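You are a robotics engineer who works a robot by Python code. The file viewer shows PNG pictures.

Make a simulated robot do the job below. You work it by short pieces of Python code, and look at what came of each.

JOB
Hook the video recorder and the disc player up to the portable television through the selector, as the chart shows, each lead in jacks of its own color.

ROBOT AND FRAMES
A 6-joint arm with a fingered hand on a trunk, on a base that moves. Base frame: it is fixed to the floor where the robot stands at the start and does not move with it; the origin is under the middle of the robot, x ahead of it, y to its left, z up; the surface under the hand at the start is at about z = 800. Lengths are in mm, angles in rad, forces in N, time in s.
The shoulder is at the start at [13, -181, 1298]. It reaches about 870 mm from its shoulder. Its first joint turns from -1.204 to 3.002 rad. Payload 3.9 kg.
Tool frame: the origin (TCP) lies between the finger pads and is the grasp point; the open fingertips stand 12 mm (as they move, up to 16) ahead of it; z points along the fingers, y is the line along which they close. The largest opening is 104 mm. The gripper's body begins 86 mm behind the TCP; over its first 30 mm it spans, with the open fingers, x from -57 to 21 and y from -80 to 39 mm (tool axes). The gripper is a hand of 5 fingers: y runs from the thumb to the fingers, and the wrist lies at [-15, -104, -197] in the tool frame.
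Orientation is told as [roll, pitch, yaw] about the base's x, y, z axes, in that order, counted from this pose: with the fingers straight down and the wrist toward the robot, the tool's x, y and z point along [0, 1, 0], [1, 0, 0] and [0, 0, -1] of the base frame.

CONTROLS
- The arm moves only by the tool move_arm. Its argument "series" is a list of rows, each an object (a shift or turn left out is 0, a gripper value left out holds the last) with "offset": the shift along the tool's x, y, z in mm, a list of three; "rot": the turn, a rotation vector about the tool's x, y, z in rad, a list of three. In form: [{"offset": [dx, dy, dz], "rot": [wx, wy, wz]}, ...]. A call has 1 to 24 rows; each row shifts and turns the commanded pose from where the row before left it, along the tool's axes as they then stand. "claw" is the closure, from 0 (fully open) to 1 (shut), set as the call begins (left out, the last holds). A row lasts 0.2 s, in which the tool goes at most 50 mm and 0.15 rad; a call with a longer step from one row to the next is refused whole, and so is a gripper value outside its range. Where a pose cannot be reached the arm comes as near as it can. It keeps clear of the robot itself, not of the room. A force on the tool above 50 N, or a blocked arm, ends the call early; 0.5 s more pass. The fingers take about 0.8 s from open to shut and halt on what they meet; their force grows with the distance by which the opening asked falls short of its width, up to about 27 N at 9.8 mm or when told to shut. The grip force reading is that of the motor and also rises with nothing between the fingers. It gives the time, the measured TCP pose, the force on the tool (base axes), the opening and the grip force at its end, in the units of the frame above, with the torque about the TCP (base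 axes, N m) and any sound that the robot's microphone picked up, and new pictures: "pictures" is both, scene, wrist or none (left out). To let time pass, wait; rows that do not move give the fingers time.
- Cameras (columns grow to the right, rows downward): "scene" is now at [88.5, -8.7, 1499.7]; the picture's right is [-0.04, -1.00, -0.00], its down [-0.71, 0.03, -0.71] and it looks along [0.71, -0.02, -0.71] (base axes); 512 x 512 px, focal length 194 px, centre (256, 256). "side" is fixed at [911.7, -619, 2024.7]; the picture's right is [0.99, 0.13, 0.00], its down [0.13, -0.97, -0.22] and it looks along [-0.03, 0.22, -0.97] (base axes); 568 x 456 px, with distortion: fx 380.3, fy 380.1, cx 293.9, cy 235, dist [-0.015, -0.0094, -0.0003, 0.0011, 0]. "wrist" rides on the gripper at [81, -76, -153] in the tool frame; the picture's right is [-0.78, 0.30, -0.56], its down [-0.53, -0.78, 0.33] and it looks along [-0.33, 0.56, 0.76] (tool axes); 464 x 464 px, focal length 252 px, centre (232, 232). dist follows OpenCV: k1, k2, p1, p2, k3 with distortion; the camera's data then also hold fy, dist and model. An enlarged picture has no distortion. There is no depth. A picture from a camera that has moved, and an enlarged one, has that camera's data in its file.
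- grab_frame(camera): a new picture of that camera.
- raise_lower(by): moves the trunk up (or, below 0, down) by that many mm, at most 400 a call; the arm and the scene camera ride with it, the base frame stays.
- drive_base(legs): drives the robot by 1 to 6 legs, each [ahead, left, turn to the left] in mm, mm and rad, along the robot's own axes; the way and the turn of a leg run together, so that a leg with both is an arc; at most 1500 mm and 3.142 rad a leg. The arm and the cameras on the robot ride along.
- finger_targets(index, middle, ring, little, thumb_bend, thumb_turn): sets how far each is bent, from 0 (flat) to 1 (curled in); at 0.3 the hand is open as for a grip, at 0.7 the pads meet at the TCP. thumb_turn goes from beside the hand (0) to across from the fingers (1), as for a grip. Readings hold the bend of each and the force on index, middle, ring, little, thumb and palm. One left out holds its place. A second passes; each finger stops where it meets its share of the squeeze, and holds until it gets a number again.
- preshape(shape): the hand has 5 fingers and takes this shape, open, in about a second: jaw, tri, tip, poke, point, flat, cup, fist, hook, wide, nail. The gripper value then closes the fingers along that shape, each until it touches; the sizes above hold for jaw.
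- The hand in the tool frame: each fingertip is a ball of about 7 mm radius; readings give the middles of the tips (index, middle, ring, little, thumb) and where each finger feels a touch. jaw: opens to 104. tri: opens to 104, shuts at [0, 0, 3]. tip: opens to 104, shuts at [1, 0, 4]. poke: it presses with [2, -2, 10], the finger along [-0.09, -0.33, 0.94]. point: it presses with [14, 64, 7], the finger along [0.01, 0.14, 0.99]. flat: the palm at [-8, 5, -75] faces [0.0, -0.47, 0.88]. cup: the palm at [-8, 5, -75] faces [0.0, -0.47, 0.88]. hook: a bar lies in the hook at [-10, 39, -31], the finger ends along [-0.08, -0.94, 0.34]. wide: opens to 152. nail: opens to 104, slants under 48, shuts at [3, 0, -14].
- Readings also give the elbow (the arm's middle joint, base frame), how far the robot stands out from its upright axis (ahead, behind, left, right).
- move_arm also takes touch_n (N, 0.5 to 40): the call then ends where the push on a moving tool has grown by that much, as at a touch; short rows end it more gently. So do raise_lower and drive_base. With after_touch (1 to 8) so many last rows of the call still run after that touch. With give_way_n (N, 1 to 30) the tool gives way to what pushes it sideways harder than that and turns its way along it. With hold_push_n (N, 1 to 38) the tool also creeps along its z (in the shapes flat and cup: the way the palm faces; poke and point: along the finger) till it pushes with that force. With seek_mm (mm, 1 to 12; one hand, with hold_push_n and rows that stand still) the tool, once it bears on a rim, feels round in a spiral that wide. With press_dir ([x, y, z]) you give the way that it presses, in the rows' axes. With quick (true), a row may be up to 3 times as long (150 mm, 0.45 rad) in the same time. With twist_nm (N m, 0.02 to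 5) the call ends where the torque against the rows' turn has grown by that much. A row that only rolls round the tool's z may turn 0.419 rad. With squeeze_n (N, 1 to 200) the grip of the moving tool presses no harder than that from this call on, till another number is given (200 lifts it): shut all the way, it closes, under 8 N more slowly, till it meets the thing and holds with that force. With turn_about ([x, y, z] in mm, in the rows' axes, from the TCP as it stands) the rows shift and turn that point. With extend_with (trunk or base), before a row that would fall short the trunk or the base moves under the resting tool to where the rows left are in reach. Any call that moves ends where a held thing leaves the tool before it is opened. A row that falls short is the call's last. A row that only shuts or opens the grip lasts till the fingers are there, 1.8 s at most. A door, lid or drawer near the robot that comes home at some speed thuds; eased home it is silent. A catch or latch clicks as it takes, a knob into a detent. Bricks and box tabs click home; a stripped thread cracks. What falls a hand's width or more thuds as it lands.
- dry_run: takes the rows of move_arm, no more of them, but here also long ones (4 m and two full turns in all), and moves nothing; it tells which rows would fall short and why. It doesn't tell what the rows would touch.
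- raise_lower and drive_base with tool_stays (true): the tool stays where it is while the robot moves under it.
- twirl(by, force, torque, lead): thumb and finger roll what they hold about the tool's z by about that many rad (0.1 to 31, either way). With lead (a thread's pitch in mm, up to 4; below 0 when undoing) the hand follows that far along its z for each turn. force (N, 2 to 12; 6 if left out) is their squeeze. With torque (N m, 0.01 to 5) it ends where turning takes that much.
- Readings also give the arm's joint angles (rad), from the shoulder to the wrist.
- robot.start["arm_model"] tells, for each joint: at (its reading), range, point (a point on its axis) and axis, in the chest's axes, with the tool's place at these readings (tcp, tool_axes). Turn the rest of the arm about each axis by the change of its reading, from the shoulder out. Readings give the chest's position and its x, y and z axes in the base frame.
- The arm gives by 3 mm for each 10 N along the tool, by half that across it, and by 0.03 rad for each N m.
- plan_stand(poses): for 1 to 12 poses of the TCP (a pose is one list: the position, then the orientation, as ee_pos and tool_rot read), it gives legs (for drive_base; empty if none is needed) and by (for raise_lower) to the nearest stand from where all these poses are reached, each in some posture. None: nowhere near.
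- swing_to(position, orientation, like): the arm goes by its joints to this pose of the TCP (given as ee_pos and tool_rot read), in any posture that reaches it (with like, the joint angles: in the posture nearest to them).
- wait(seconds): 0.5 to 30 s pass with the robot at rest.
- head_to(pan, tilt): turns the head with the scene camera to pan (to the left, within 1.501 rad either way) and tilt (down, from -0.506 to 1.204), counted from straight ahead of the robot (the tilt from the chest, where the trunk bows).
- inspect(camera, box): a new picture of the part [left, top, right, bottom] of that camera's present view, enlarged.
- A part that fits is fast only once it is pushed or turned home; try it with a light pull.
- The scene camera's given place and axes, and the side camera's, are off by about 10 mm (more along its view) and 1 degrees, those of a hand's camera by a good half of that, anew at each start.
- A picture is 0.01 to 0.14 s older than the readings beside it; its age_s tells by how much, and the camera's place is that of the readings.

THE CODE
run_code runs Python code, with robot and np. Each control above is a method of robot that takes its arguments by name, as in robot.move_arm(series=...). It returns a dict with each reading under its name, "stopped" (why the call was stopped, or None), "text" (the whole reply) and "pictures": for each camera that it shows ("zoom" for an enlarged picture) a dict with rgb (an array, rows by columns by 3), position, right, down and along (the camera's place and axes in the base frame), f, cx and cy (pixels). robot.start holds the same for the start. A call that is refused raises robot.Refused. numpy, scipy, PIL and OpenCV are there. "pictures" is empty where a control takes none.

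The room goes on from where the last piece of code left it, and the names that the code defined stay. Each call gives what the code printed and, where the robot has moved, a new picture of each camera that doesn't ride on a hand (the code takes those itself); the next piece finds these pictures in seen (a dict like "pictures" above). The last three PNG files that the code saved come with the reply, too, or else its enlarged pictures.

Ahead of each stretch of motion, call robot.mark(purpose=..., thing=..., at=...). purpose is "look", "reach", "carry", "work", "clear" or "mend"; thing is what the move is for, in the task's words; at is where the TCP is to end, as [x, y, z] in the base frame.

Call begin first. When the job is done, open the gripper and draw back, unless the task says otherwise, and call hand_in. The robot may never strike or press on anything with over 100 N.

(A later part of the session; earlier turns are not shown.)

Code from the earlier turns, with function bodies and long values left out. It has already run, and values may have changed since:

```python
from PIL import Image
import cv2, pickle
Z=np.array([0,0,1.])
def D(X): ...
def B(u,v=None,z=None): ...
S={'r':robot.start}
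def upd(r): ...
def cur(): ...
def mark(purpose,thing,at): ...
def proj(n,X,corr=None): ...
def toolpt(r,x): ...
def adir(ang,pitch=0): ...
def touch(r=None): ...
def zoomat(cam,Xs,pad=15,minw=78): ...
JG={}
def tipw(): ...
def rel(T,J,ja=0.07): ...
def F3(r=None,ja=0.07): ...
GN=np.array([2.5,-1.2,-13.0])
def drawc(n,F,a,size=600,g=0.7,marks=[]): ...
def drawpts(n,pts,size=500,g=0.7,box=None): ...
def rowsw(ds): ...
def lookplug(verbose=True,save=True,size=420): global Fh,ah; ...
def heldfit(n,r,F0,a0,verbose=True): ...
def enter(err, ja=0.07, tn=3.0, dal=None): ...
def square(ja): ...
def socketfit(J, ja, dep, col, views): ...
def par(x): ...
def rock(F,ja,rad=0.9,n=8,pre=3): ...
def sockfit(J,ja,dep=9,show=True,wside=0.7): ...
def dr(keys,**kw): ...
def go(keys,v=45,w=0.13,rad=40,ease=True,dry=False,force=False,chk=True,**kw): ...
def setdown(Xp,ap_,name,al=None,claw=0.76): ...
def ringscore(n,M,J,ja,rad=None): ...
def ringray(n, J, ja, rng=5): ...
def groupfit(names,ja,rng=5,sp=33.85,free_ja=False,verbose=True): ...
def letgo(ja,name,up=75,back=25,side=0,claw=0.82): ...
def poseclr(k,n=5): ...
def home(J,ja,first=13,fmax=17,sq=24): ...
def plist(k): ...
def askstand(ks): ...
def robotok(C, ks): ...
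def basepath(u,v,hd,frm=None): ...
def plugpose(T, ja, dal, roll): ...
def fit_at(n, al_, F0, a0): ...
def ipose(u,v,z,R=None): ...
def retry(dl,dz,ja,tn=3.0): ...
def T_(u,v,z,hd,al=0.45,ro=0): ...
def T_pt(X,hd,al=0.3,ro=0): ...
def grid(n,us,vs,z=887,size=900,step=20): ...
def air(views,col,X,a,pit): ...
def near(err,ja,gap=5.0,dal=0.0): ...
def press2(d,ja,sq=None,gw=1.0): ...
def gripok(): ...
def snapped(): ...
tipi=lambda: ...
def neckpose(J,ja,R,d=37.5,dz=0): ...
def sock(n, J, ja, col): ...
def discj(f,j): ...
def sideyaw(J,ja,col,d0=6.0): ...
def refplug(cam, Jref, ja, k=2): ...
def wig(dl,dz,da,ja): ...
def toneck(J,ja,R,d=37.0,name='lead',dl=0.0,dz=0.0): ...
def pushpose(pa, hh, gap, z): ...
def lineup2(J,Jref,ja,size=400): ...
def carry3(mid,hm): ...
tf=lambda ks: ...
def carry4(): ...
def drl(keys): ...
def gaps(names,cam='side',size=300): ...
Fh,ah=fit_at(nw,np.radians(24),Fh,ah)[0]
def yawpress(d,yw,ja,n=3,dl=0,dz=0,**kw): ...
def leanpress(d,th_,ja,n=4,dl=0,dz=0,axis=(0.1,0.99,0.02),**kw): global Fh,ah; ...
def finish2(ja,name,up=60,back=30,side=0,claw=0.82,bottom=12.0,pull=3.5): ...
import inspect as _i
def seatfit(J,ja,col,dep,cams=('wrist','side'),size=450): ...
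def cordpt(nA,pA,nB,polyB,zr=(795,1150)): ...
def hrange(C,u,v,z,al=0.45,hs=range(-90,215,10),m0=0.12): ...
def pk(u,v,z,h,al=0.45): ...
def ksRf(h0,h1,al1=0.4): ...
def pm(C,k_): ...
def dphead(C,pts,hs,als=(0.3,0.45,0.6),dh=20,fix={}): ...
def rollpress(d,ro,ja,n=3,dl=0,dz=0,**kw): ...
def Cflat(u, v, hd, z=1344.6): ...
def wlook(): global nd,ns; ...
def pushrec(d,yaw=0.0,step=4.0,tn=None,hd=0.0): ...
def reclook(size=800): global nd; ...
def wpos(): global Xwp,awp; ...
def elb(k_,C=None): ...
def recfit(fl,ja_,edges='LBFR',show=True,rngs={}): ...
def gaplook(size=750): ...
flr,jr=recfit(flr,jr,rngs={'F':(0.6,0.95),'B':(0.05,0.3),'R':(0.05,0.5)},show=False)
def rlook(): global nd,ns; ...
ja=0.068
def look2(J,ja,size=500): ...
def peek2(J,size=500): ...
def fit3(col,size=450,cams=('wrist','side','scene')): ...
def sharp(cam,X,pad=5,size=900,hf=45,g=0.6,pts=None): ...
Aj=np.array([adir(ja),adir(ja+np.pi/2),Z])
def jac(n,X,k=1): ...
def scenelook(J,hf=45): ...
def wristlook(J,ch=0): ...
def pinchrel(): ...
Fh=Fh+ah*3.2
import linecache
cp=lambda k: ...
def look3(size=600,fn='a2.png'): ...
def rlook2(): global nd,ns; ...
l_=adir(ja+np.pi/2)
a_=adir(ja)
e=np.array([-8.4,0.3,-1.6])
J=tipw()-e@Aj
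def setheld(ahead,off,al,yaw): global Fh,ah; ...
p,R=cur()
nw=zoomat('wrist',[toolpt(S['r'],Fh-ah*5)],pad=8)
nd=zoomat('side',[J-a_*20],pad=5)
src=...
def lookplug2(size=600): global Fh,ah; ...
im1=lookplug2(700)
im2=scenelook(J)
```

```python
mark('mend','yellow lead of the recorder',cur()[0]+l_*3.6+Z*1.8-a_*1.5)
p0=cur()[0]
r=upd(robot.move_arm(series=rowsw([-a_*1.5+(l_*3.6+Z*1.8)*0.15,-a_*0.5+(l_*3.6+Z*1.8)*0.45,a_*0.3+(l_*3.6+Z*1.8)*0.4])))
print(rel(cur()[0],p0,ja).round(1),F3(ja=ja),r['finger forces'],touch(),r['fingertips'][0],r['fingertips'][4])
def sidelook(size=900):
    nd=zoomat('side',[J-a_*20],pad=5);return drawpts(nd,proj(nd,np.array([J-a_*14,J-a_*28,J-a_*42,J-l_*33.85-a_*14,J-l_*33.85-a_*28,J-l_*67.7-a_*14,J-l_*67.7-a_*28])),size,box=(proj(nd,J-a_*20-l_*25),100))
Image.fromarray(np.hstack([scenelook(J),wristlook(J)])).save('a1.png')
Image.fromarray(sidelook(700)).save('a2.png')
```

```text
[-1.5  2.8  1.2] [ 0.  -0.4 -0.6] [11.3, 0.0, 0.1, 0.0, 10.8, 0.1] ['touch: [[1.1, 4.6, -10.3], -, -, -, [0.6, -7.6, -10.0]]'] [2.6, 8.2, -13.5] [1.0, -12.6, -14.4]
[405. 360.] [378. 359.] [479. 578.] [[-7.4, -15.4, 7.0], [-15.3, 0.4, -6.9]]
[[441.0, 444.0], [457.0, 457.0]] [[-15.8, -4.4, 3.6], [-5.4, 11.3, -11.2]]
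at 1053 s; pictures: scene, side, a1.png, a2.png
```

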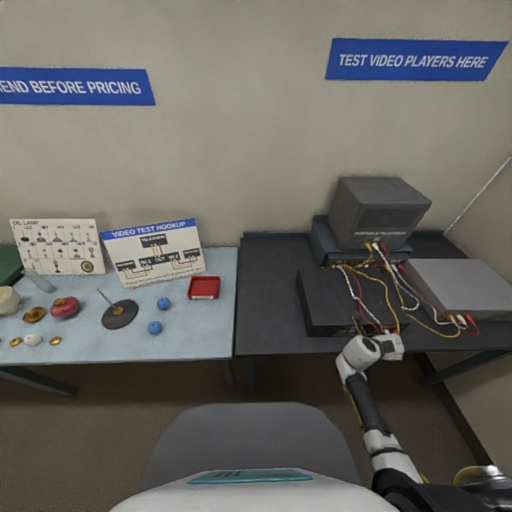

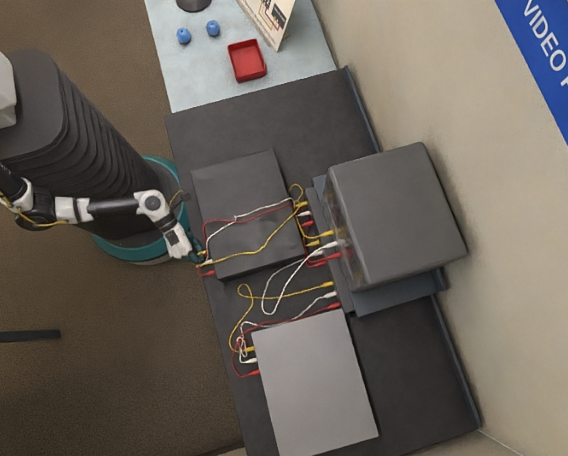

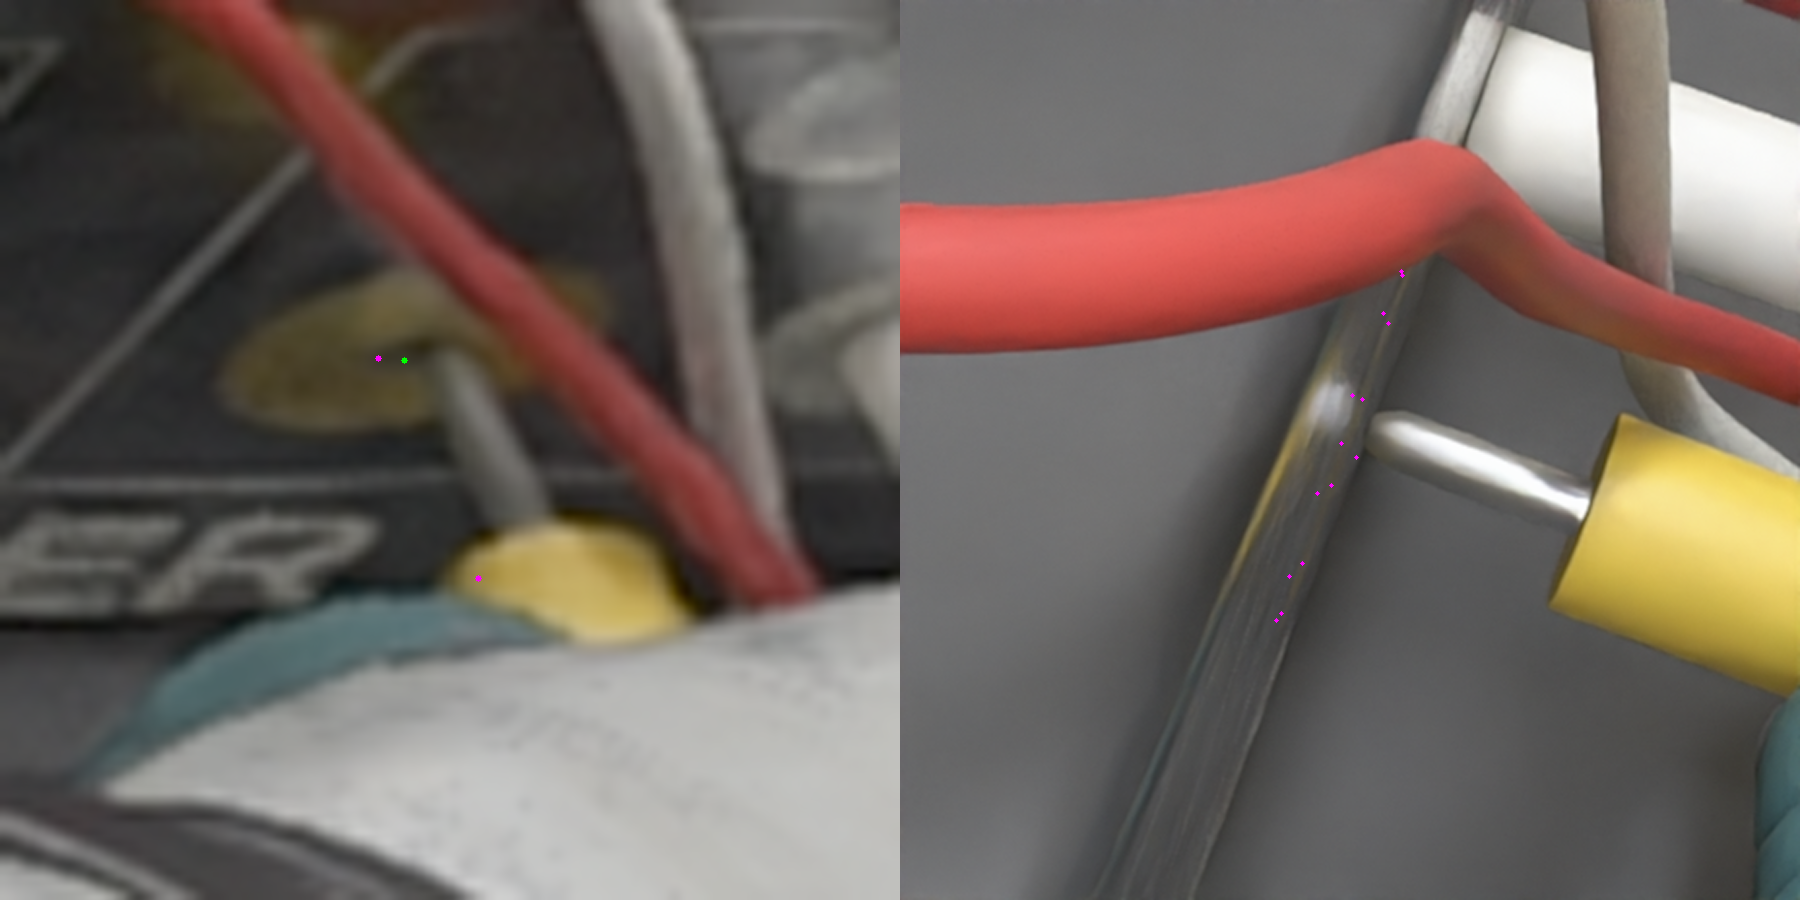

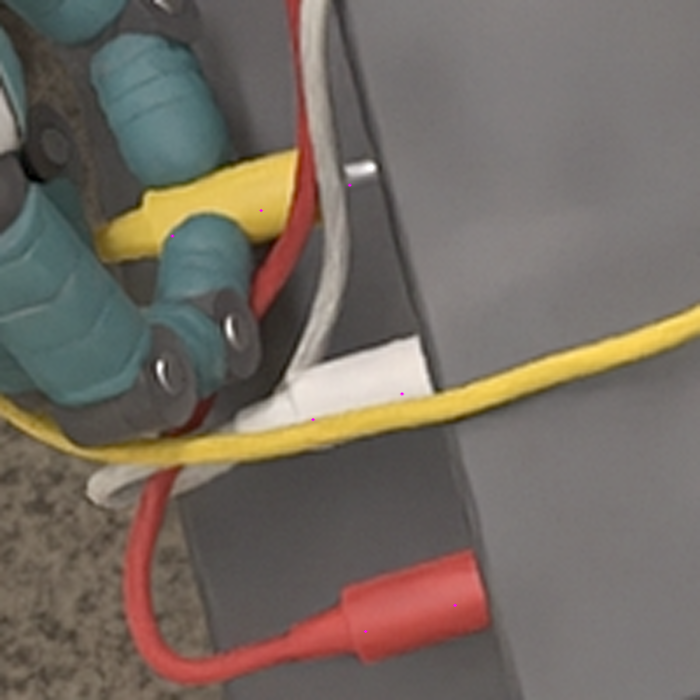

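```python
mark('work','yellow lead of the recorder',cur()[0]+a_*15)
p0=cur()[0];c=l_*0.5-Z*1.2
r=upd(robot.move_arm(series=rowsw([c*0.8,c*0.2+a_*0.6]+[a_*1.3]*6),touch_n=2.5))
print(rel(cur()[0],p0,ja).round(1),bool(r['stopped']),F3(ja=ja),r['finger forces'],touch(),r['fingertips'][0],r['fingertips'][4])
Image.fromarray(np.hstack([scenelook(J),wristlook(J)])).save('a1.png')
```

```text
[ 4.5  2.4 -1.3] True [ 0.3 -0.3  0.1] [15.7, 0.0, 0.0, 0.0, 15.2, 0.1] ['touch: [[2.7, 4.3, -8.7], -, -, -, [2.0, -8.3, -10.0]]'] [2.6, 8.2, -13.5] [1.9, -11.5, -15.4]
[406. 361.] [301. 301.] [400. 518.] [[-7.4, -15.4, 7.0], [-15.3, 0.4, -6.9]]
[[487.0, 435.0], [417.0, 467.0]] [[-15.7, -4.0, 3.9], [-5.4, 11.4, -11.1]]
at 1055 s; pictures: scene, side, a1.png
```

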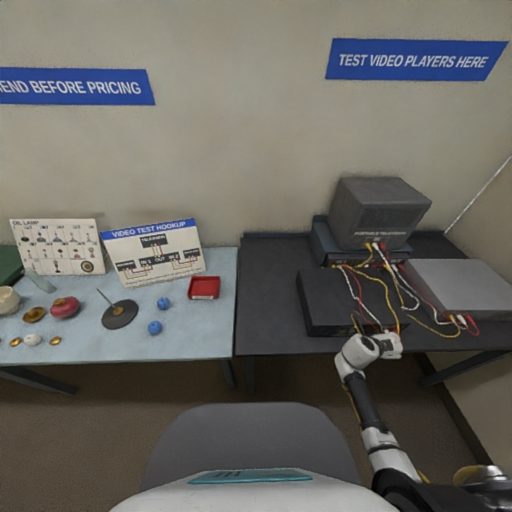

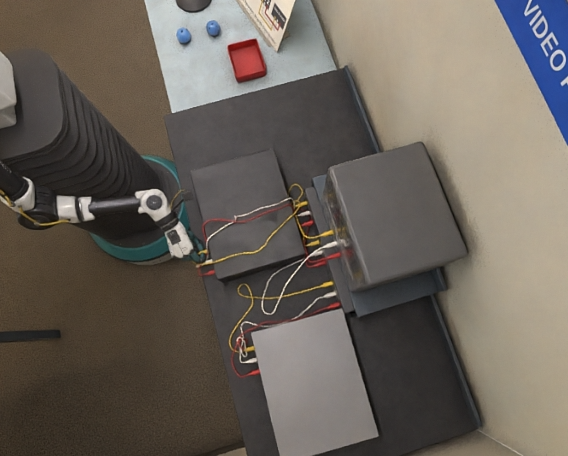

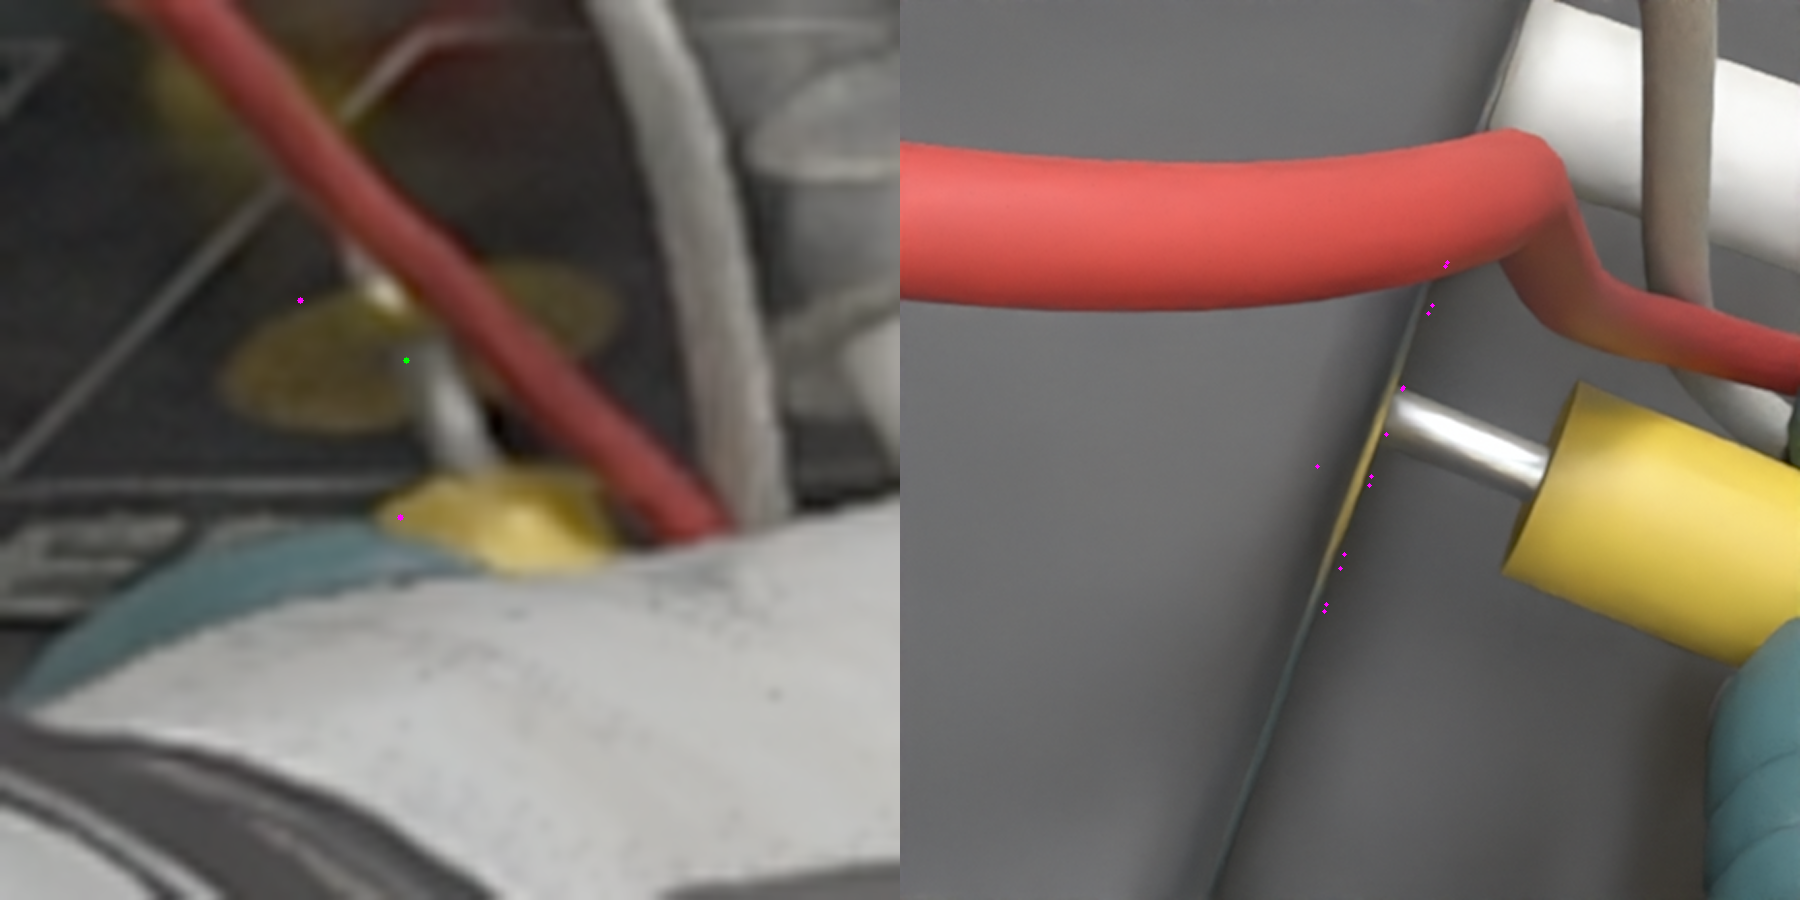

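```python
setheld(19.8,[-1.4,-2.2,4.5],21.6,-1.5)
J=tipw()-a_*4.2;JG['rY']=J.copy();print(D(J).round(1))
r=leanpress(8.0,0.0,ja,n=5,dl=0.0,dz=1.2)
print('pinch',pinchrel(),touch())
peek2(J)
```

```text
[ 443.4 -626.8  839.4]
leanpress moved [ 5.4 -1.1  1. ] F [-7.4  1.3 -1.2] [23.2, 0.0, 0.1, 0.0, 23.3, 0.0] [-0.02, -0.05, 0.04] []
pinch [-24.6  -0.3   0.5] ['touch: [[1.1, 4.3, -9.6], -, -, -, [1.8, -6.8, -9.2]]']
at 1056 s; pictures: scene, side, a1.png
```

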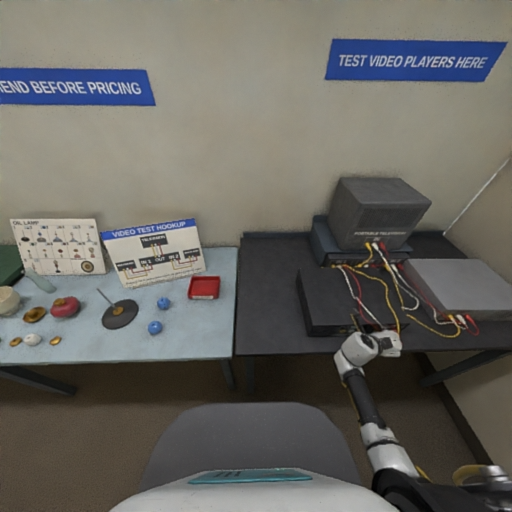

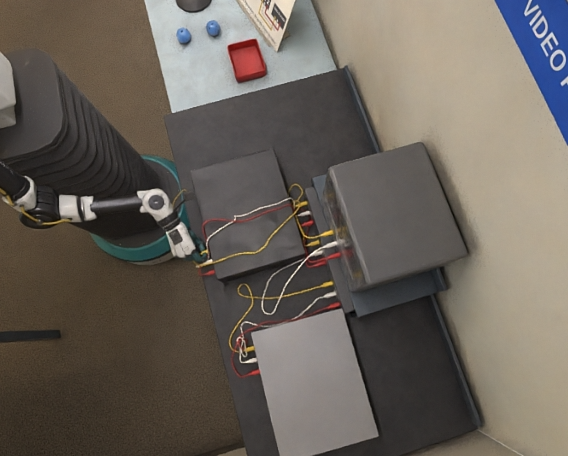

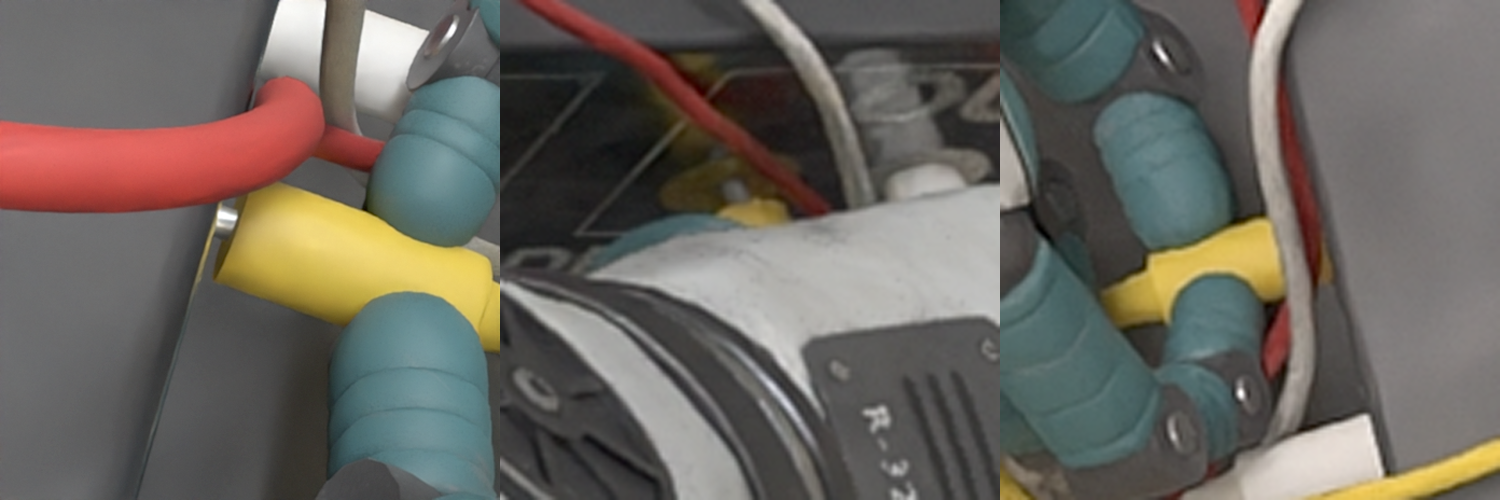

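```python
r=leanpress(5.5,0.0,ja,n=4,dl=0.6,dz=0.4)
print('pinch',pinchrel(),touch())
peek2(J)
```

```text
leanpress moved [ 5.  -0.1 -1.6] F [-10.2   1.    0.9] [24.8, 0.0, 0.1, 0.0, 24.1, 0.0] [0.05, -0.09, 0.01] []
pinch [-19.6  -0.4  -1. ] ['touch: [[0.2, 4.8, -9.0], -, -, -, [0.9, -6.4, -9.6]]']
at 1057 s; pictures: scene, side, a1.png
```

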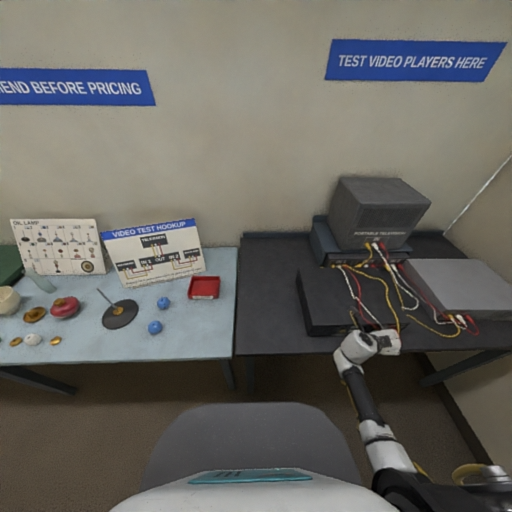

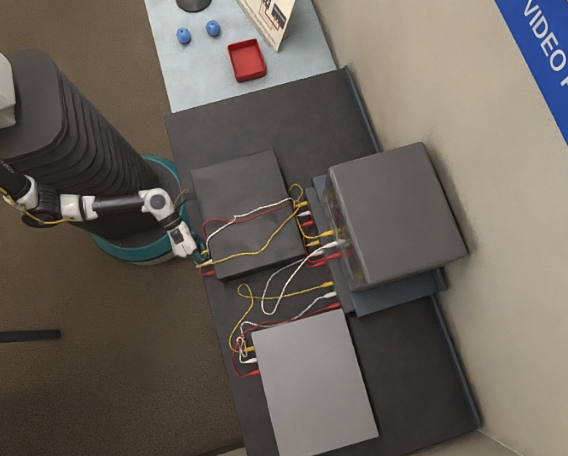

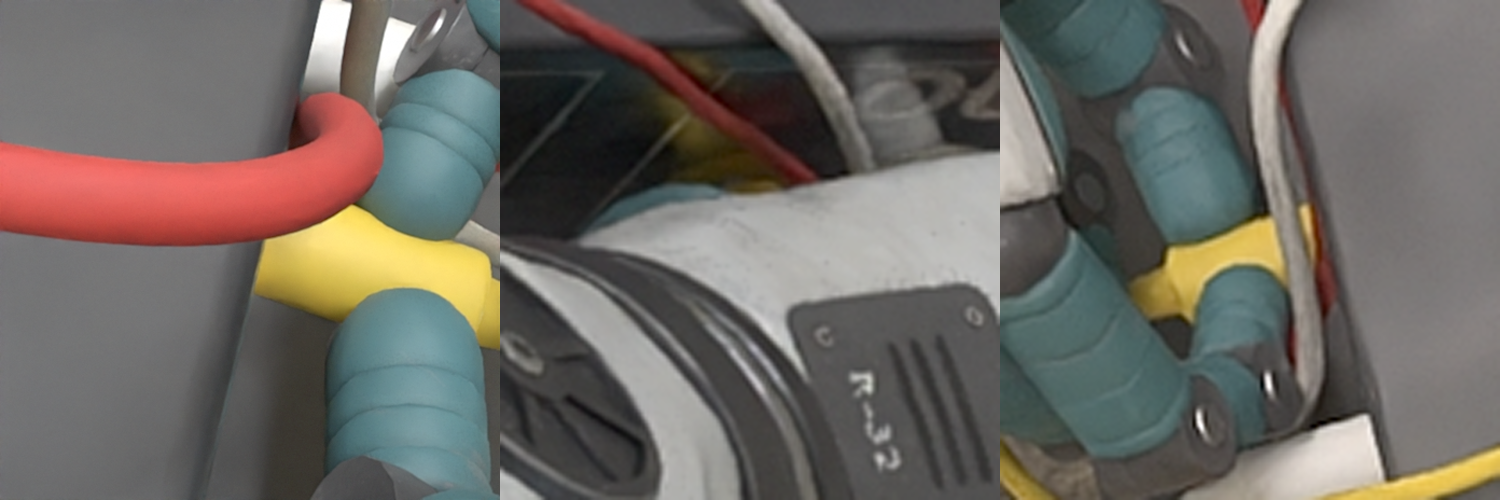

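```python
r=leanpress(3.0,0.0,ja,n=2,dl=0.4,dz=0.4)
print('pinch',pinchrel(),touch())
peek2(J)
```

```text
leanpress moved [ 2.5 -1.3  2.1] F [-8.8  1.2 -1.2] [24.4, 0.0, 0.0, 0.0, 24.6, 0.0] [0.02, -0.07, 0.02] ['heard: snap']
pinch [-17.1  -1.7   1.1] ['touch: [[0.9, 3.8, -8.3], -, -, -, [1.1, -7.1, -8.5]]']
at 1058 s; pictures: scene, side, a1.png
```

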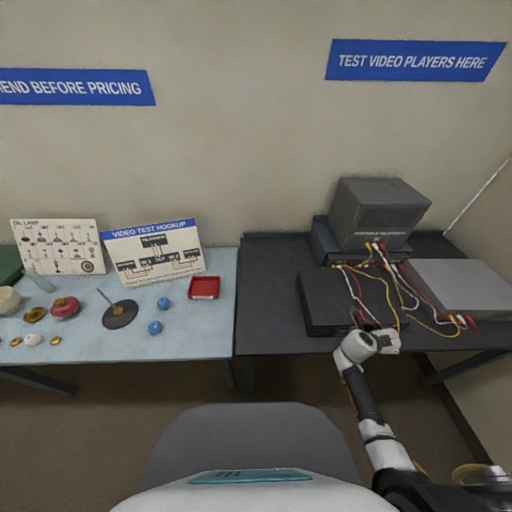

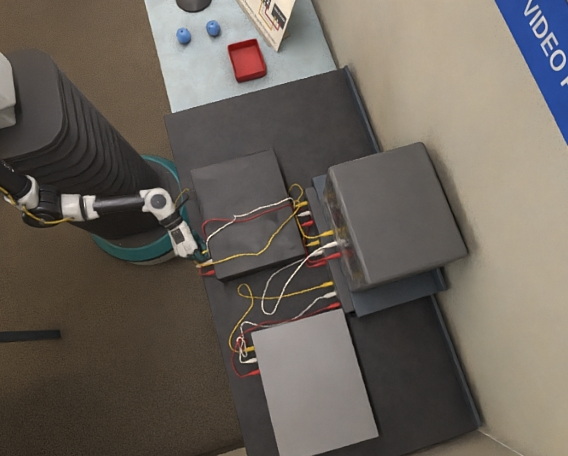

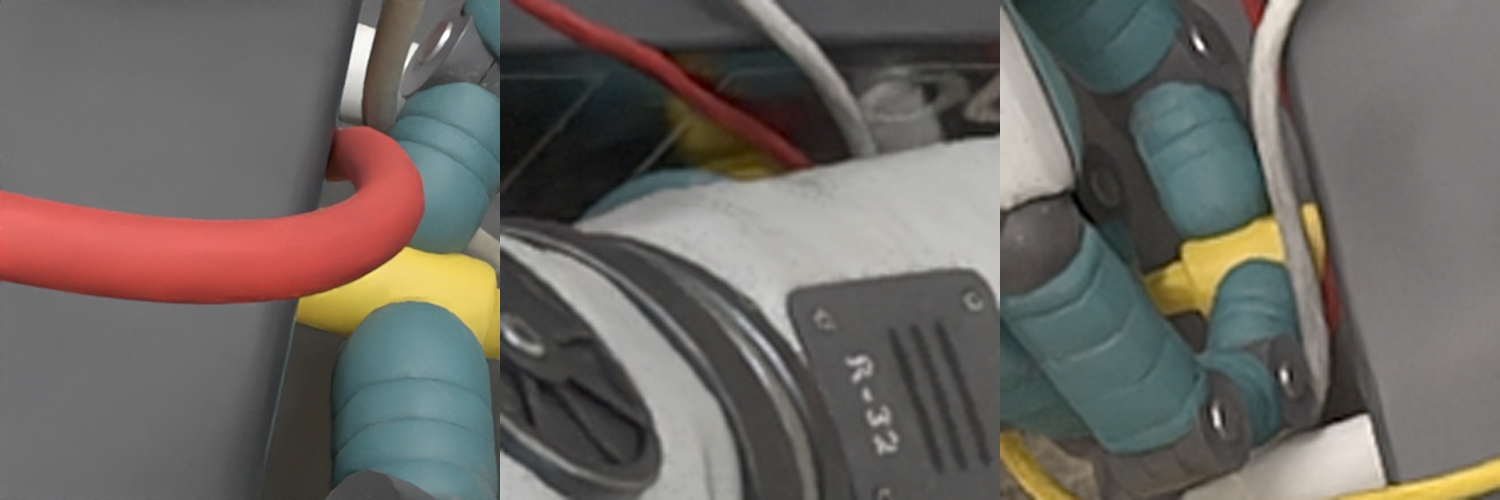

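```python
finish2(ja,'yellow lead of the recorder',up=110,back=30,side=50,claw=0.85,bottom=11.0,pull=4.5)
print(F3(ja=ja),touch())
n2=zoomat('scene',[JG['rY'],JG['rR']-adir(ja)*90,B(500,-500,900)],pad=8);n3=zoomat('side',[JG['rR']-adir(ja)*90,B(800,-400,800),B(430,-370,900)],pad=10)
Image.fromarray(np.hstack([drawpts(n2,[],800),drawpts(n3,[],800)])).save('a1.png')
nw=zoomat('wrist',[JG['rY'],JG['rR'],JG['rR']-a_*60,JG['rY']-a_*60],pad=15);Image.fromarray(drawpts(nw,[],700)).save('a2.png')
```

```text
bottom [-11.9   0.2   0.6] []
pull [ 3.1 -0.3 -1.2] [20.5, 0.1, 0.1, 0.0, 21.8, 0.0] []
open gap 16.4 [0.0, 0.1, 0.0, 0.1, 0.0, 0.0] [ 0.8  0.4 -0.3] []
[]
[ 0.6 -0.3  0.3] []
at 1064 s; pictures: scene, side, a1.png, a2.png
```

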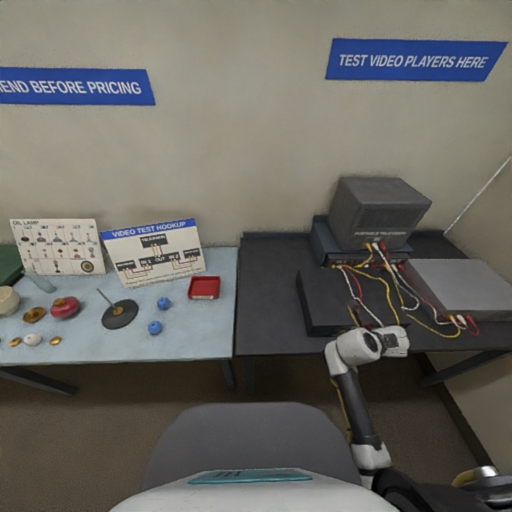

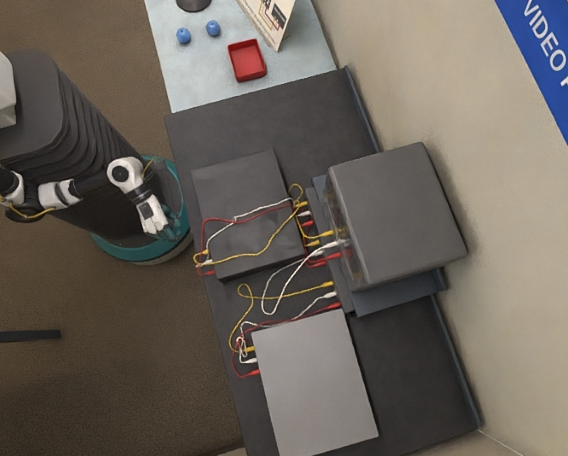

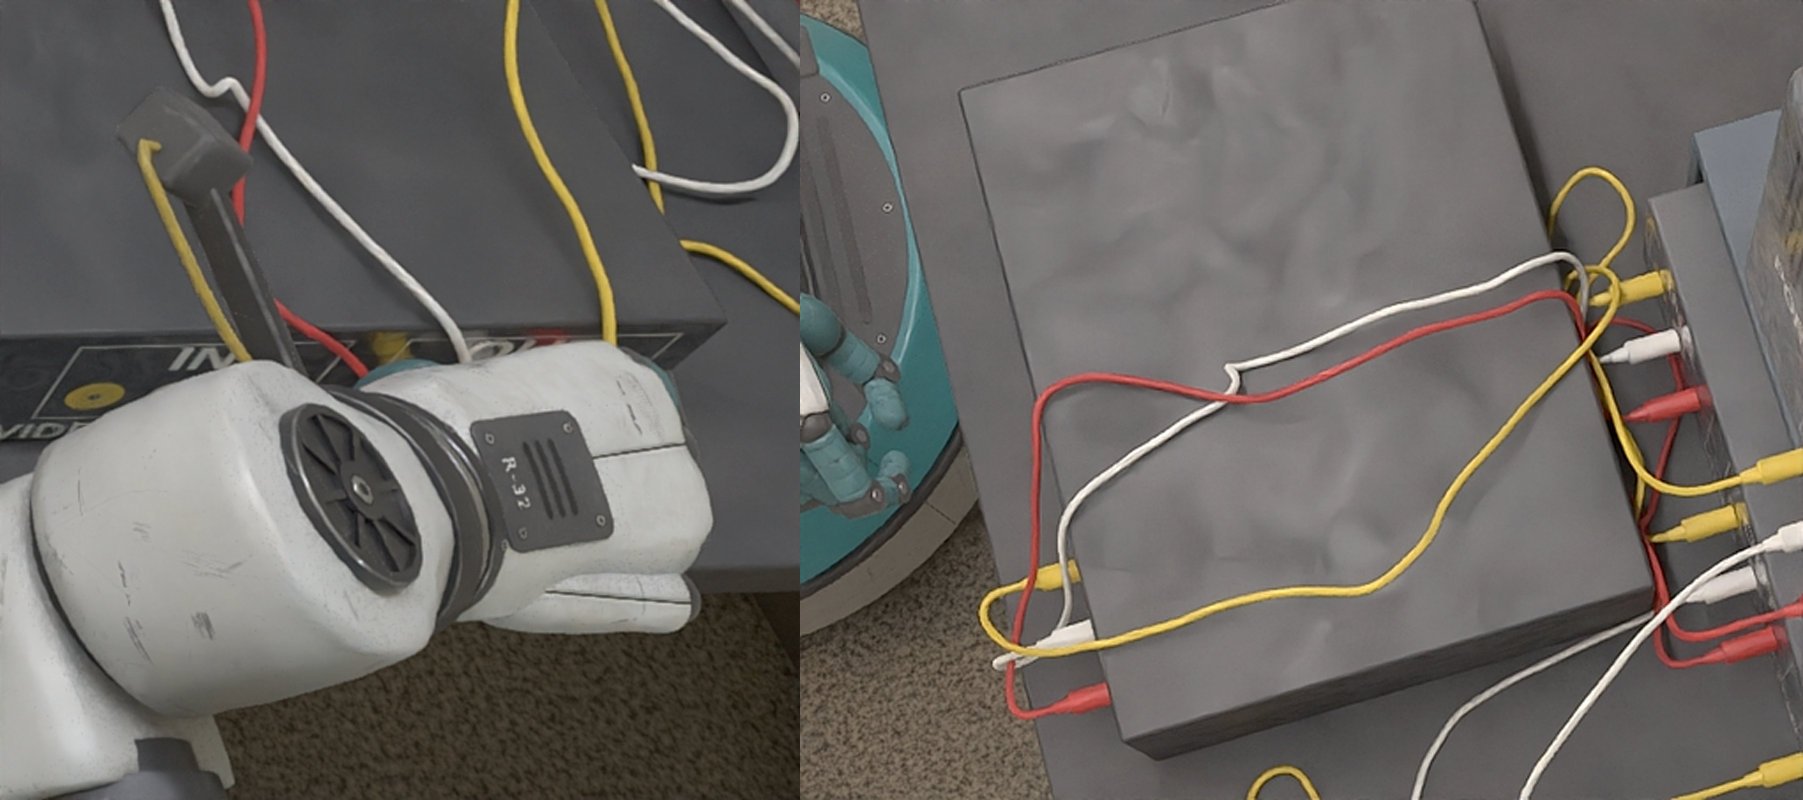

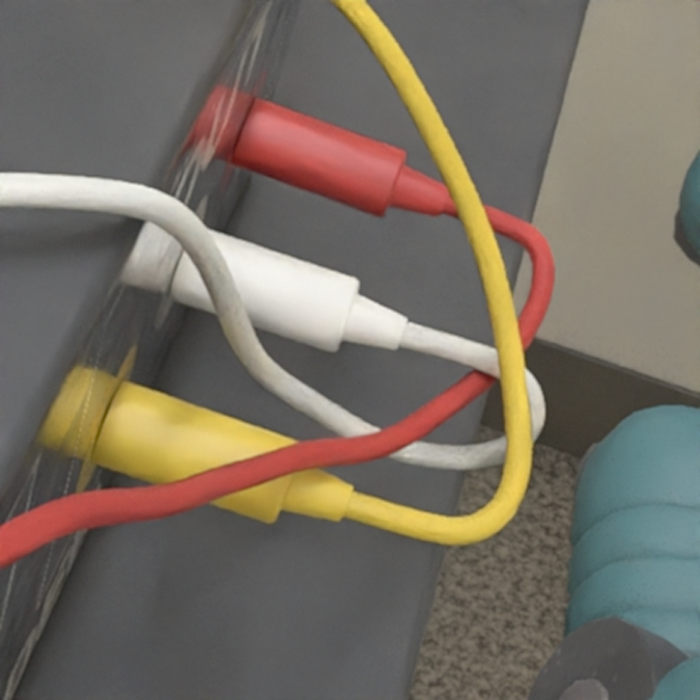

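```python
print(list(JG.keys()))
names=[k for k in JG if not k.startswith('r')]
ims=gaps(names,'side',300)
while len(ims)%5: ims.append(np.zeros((300,300,3),'uint8'))
Image.fromarray(np.vstack([np.hstack(ims[i:i+5]) for i in range(0,len(ims),5)])).save('a1.png')
```

```text
['i1Y', 'i1W', 'i1R', 'oY', 'oW', 'oR', 'i2Y', 'i2W', 'i2R', 'tvY', 'tvW', 'tvR', 'dY', 'dW', 'dR', 'dYf', 'dRf', 'rY', 'rW', 'rR']
at 1064 s; pictures: a1.png
```

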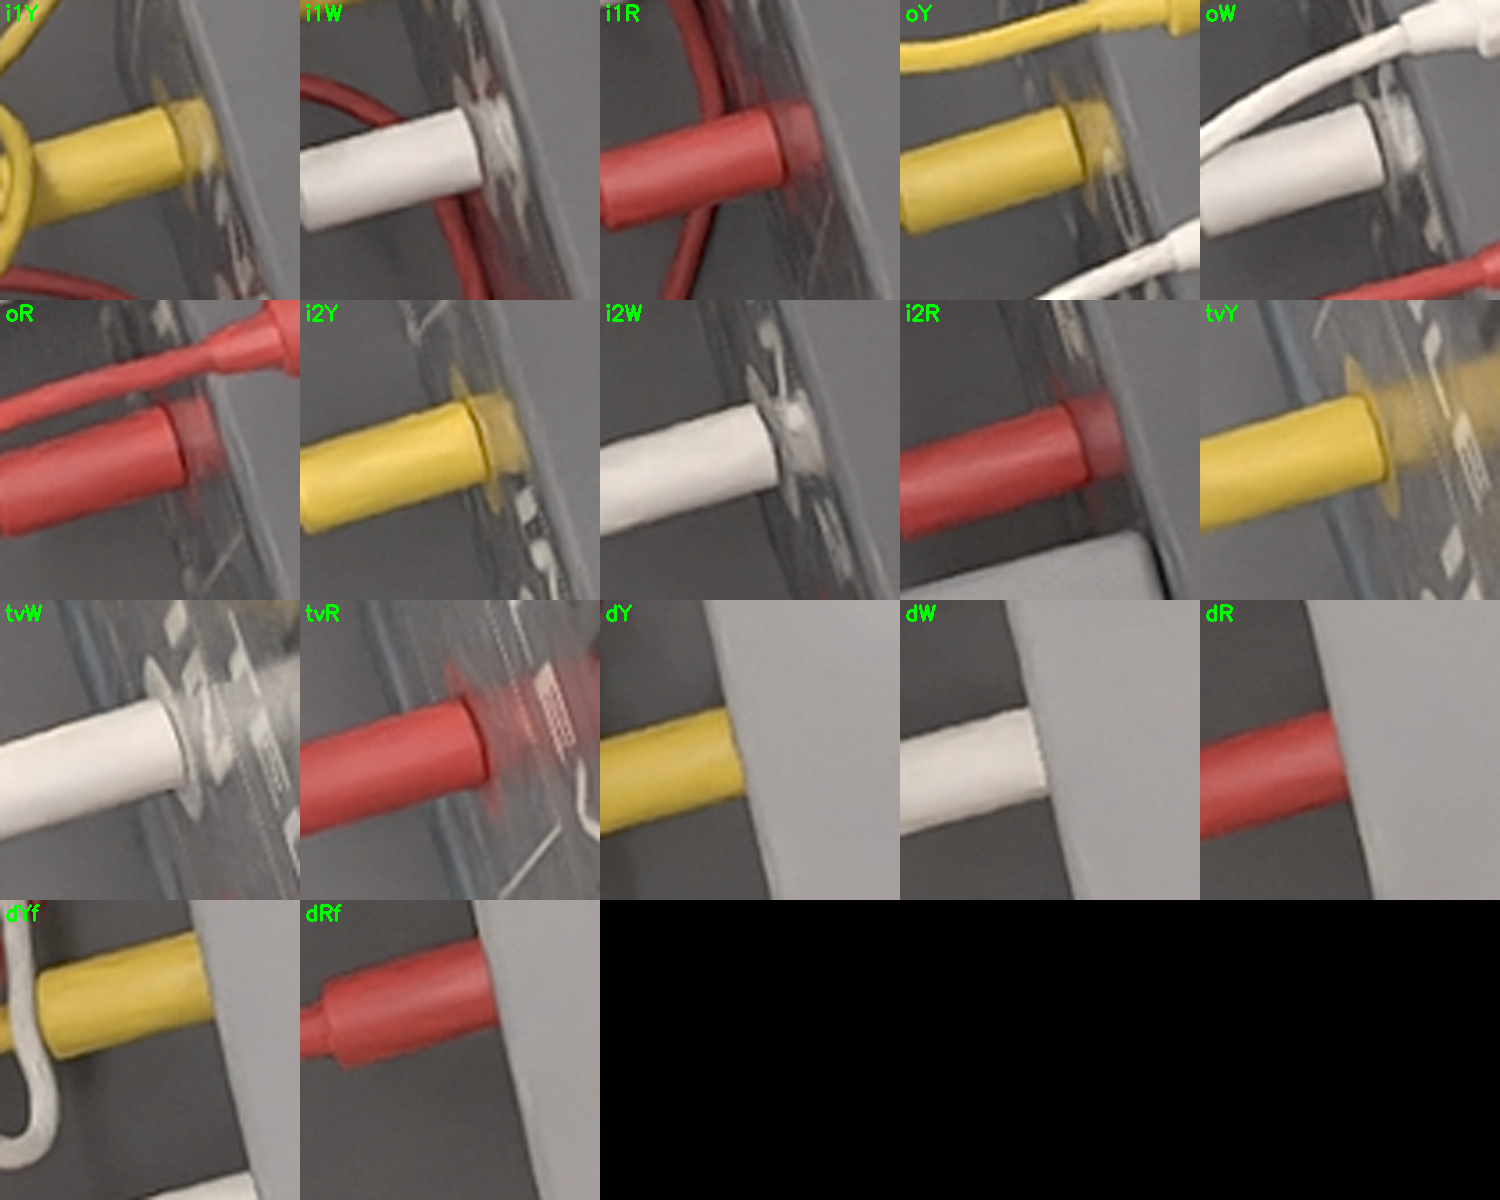

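```python
flr,jr=recfit(flr,jr,rngs={'F':(0.05,0.3),'B':(0.05,0.3),'R':(0.05,0.9)},show=False)
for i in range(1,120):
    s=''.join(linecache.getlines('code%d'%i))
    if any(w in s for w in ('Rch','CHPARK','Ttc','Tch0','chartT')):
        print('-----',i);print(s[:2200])
```

```text
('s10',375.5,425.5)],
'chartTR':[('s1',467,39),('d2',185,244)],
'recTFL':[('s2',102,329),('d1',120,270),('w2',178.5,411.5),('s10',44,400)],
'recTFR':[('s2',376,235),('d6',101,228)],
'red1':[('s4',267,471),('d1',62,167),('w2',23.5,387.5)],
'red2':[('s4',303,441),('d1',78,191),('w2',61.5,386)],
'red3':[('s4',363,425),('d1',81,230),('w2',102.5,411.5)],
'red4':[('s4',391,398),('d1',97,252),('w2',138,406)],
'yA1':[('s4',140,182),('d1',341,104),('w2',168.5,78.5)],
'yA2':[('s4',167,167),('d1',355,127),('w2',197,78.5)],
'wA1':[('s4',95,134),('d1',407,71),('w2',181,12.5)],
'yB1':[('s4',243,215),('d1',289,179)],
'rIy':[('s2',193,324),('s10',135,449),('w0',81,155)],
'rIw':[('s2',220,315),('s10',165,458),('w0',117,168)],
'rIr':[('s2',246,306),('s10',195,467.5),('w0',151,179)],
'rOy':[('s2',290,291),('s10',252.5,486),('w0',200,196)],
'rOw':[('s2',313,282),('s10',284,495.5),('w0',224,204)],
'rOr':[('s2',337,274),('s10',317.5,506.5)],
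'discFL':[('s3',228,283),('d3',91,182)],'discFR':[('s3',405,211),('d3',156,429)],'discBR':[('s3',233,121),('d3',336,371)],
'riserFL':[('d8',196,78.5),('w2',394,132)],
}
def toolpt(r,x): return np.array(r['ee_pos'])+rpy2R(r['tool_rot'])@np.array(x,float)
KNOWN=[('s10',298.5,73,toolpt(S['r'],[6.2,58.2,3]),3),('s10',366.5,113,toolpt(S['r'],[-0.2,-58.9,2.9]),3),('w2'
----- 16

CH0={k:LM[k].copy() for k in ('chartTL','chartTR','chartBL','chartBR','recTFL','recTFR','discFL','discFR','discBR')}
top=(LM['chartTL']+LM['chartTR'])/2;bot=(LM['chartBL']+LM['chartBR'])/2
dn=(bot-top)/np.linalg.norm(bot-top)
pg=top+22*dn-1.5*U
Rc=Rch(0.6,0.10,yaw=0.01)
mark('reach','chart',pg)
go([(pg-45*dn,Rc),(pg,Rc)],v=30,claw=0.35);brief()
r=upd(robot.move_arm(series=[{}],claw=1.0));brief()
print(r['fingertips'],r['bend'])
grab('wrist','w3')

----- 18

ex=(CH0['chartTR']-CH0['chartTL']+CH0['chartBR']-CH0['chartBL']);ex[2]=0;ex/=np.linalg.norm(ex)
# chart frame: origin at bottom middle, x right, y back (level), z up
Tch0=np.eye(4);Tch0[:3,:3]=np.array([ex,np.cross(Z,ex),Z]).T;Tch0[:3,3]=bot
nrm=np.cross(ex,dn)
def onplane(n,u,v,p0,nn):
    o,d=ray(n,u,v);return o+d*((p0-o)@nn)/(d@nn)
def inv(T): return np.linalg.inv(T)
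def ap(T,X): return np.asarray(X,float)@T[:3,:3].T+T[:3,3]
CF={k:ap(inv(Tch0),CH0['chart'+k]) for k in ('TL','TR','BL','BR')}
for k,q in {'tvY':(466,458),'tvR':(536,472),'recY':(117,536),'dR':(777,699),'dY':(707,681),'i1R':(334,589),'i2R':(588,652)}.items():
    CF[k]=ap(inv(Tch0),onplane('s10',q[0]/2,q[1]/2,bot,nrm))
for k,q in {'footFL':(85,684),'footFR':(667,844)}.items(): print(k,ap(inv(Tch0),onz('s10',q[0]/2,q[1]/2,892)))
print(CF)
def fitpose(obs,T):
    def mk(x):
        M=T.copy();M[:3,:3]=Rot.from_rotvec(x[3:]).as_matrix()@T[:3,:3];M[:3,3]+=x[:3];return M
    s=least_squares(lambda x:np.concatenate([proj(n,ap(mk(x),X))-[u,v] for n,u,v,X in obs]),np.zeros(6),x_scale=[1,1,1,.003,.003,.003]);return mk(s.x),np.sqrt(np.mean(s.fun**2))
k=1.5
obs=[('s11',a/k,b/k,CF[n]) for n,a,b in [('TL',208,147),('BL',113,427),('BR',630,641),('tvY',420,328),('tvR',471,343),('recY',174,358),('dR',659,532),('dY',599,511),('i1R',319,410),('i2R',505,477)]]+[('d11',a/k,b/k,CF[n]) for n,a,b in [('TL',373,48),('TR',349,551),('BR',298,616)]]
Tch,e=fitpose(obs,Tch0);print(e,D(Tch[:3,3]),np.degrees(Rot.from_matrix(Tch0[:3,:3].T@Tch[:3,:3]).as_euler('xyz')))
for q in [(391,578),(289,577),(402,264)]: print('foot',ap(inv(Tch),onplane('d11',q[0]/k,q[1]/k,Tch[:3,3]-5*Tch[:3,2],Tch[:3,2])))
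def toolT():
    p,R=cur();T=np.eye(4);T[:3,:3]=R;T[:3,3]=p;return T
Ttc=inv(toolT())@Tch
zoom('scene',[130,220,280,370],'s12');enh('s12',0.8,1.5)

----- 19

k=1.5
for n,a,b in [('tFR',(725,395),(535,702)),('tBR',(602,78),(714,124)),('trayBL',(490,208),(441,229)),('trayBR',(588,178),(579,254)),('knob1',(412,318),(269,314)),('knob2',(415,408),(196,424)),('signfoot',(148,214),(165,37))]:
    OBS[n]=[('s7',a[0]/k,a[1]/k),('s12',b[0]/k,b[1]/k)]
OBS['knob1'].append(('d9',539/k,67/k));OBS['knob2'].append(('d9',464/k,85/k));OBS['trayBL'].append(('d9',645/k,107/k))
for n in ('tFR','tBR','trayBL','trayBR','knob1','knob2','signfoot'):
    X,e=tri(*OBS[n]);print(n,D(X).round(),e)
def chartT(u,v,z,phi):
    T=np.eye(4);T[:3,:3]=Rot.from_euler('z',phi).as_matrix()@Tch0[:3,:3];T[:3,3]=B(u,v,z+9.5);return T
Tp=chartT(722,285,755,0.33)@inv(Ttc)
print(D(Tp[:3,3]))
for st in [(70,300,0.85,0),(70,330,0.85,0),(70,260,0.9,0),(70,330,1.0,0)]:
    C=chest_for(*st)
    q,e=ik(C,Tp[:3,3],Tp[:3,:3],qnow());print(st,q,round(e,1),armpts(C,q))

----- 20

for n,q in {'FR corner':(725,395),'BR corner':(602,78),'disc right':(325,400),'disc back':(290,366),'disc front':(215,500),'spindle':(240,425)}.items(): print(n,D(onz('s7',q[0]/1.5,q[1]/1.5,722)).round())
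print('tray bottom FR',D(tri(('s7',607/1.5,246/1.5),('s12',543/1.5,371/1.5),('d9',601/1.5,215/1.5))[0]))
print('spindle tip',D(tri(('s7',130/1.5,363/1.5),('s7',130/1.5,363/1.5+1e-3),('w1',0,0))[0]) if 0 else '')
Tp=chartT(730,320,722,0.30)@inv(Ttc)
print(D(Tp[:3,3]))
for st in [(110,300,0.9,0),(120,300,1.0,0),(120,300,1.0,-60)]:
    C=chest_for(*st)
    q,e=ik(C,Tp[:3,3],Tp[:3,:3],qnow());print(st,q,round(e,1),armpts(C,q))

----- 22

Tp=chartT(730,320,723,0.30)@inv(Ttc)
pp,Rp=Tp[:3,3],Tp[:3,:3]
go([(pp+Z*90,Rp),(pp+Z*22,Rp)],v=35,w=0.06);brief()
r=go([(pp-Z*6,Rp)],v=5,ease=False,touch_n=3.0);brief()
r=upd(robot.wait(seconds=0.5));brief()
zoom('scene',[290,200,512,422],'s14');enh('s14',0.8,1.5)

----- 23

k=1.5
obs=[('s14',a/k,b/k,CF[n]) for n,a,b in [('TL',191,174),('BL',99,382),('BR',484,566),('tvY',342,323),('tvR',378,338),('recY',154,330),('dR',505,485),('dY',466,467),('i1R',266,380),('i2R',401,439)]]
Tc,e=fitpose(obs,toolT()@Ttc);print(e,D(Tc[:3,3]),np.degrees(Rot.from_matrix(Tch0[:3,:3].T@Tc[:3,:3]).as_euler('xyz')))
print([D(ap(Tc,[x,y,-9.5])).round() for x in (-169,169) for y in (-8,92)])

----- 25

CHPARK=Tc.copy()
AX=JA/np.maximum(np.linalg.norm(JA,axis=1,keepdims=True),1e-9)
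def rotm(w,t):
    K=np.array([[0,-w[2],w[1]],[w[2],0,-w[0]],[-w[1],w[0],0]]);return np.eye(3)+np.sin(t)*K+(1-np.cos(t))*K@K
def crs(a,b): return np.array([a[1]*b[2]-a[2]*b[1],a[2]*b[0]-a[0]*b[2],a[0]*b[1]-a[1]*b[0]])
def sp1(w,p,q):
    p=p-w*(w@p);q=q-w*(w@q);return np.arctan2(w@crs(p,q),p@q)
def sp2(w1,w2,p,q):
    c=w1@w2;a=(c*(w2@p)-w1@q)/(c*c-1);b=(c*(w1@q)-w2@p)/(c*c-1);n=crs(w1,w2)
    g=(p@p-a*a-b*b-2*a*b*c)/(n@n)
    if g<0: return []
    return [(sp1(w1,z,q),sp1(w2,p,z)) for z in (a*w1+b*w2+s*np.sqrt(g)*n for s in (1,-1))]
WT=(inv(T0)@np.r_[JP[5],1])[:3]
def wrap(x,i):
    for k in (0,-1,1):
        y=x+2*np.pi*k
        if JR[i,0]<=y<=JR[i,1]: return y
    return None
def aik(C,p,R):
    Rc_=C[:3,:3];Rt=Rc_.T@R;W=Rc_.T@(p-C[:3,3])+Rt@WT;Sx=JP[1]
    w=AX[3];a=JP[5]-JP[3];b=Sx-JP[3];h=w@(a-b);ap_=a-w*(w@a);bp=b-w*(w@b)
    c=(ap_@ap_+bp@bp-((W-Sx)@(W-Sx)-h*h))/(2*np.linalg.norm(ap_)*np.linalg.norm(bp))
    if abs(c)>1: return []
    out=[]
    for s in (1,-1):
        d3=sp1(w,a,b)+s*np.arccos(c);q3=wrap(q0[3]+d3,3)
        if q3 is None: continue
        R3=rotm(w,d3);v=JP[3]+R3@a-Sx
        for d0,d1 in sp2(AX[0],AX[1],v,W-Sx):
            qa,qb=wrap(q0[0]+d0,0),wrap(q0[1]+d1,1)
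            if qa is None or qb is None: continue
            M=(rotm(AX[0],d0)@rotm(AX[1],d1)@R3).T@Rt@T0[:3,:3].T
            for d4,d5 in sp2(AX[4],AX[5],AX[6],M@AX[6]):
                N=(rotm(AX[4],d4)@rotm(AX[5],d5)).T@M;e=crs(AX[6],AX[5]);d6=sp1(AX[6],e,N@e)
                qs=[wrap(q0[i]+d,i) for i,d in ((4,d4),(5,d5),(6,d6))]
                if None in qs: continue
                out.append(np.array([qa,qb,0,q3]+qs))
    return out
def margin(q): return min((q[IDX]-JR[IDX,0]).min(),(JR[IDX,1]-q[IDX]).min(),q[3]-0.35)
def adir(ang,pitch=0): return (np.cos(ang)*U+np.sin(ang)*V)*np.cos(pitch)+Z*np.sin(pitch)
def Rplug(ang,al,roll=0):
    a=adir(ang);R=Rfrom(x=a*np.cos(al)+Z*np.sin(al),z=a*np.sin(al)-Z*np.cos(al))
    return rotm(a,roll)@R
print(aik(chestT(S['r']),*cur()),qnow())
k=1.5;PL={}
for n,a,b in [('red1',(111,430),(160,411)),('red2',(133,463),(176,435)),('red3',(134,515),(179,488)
at 1064 s; pictures: 3226_zoom.png
```

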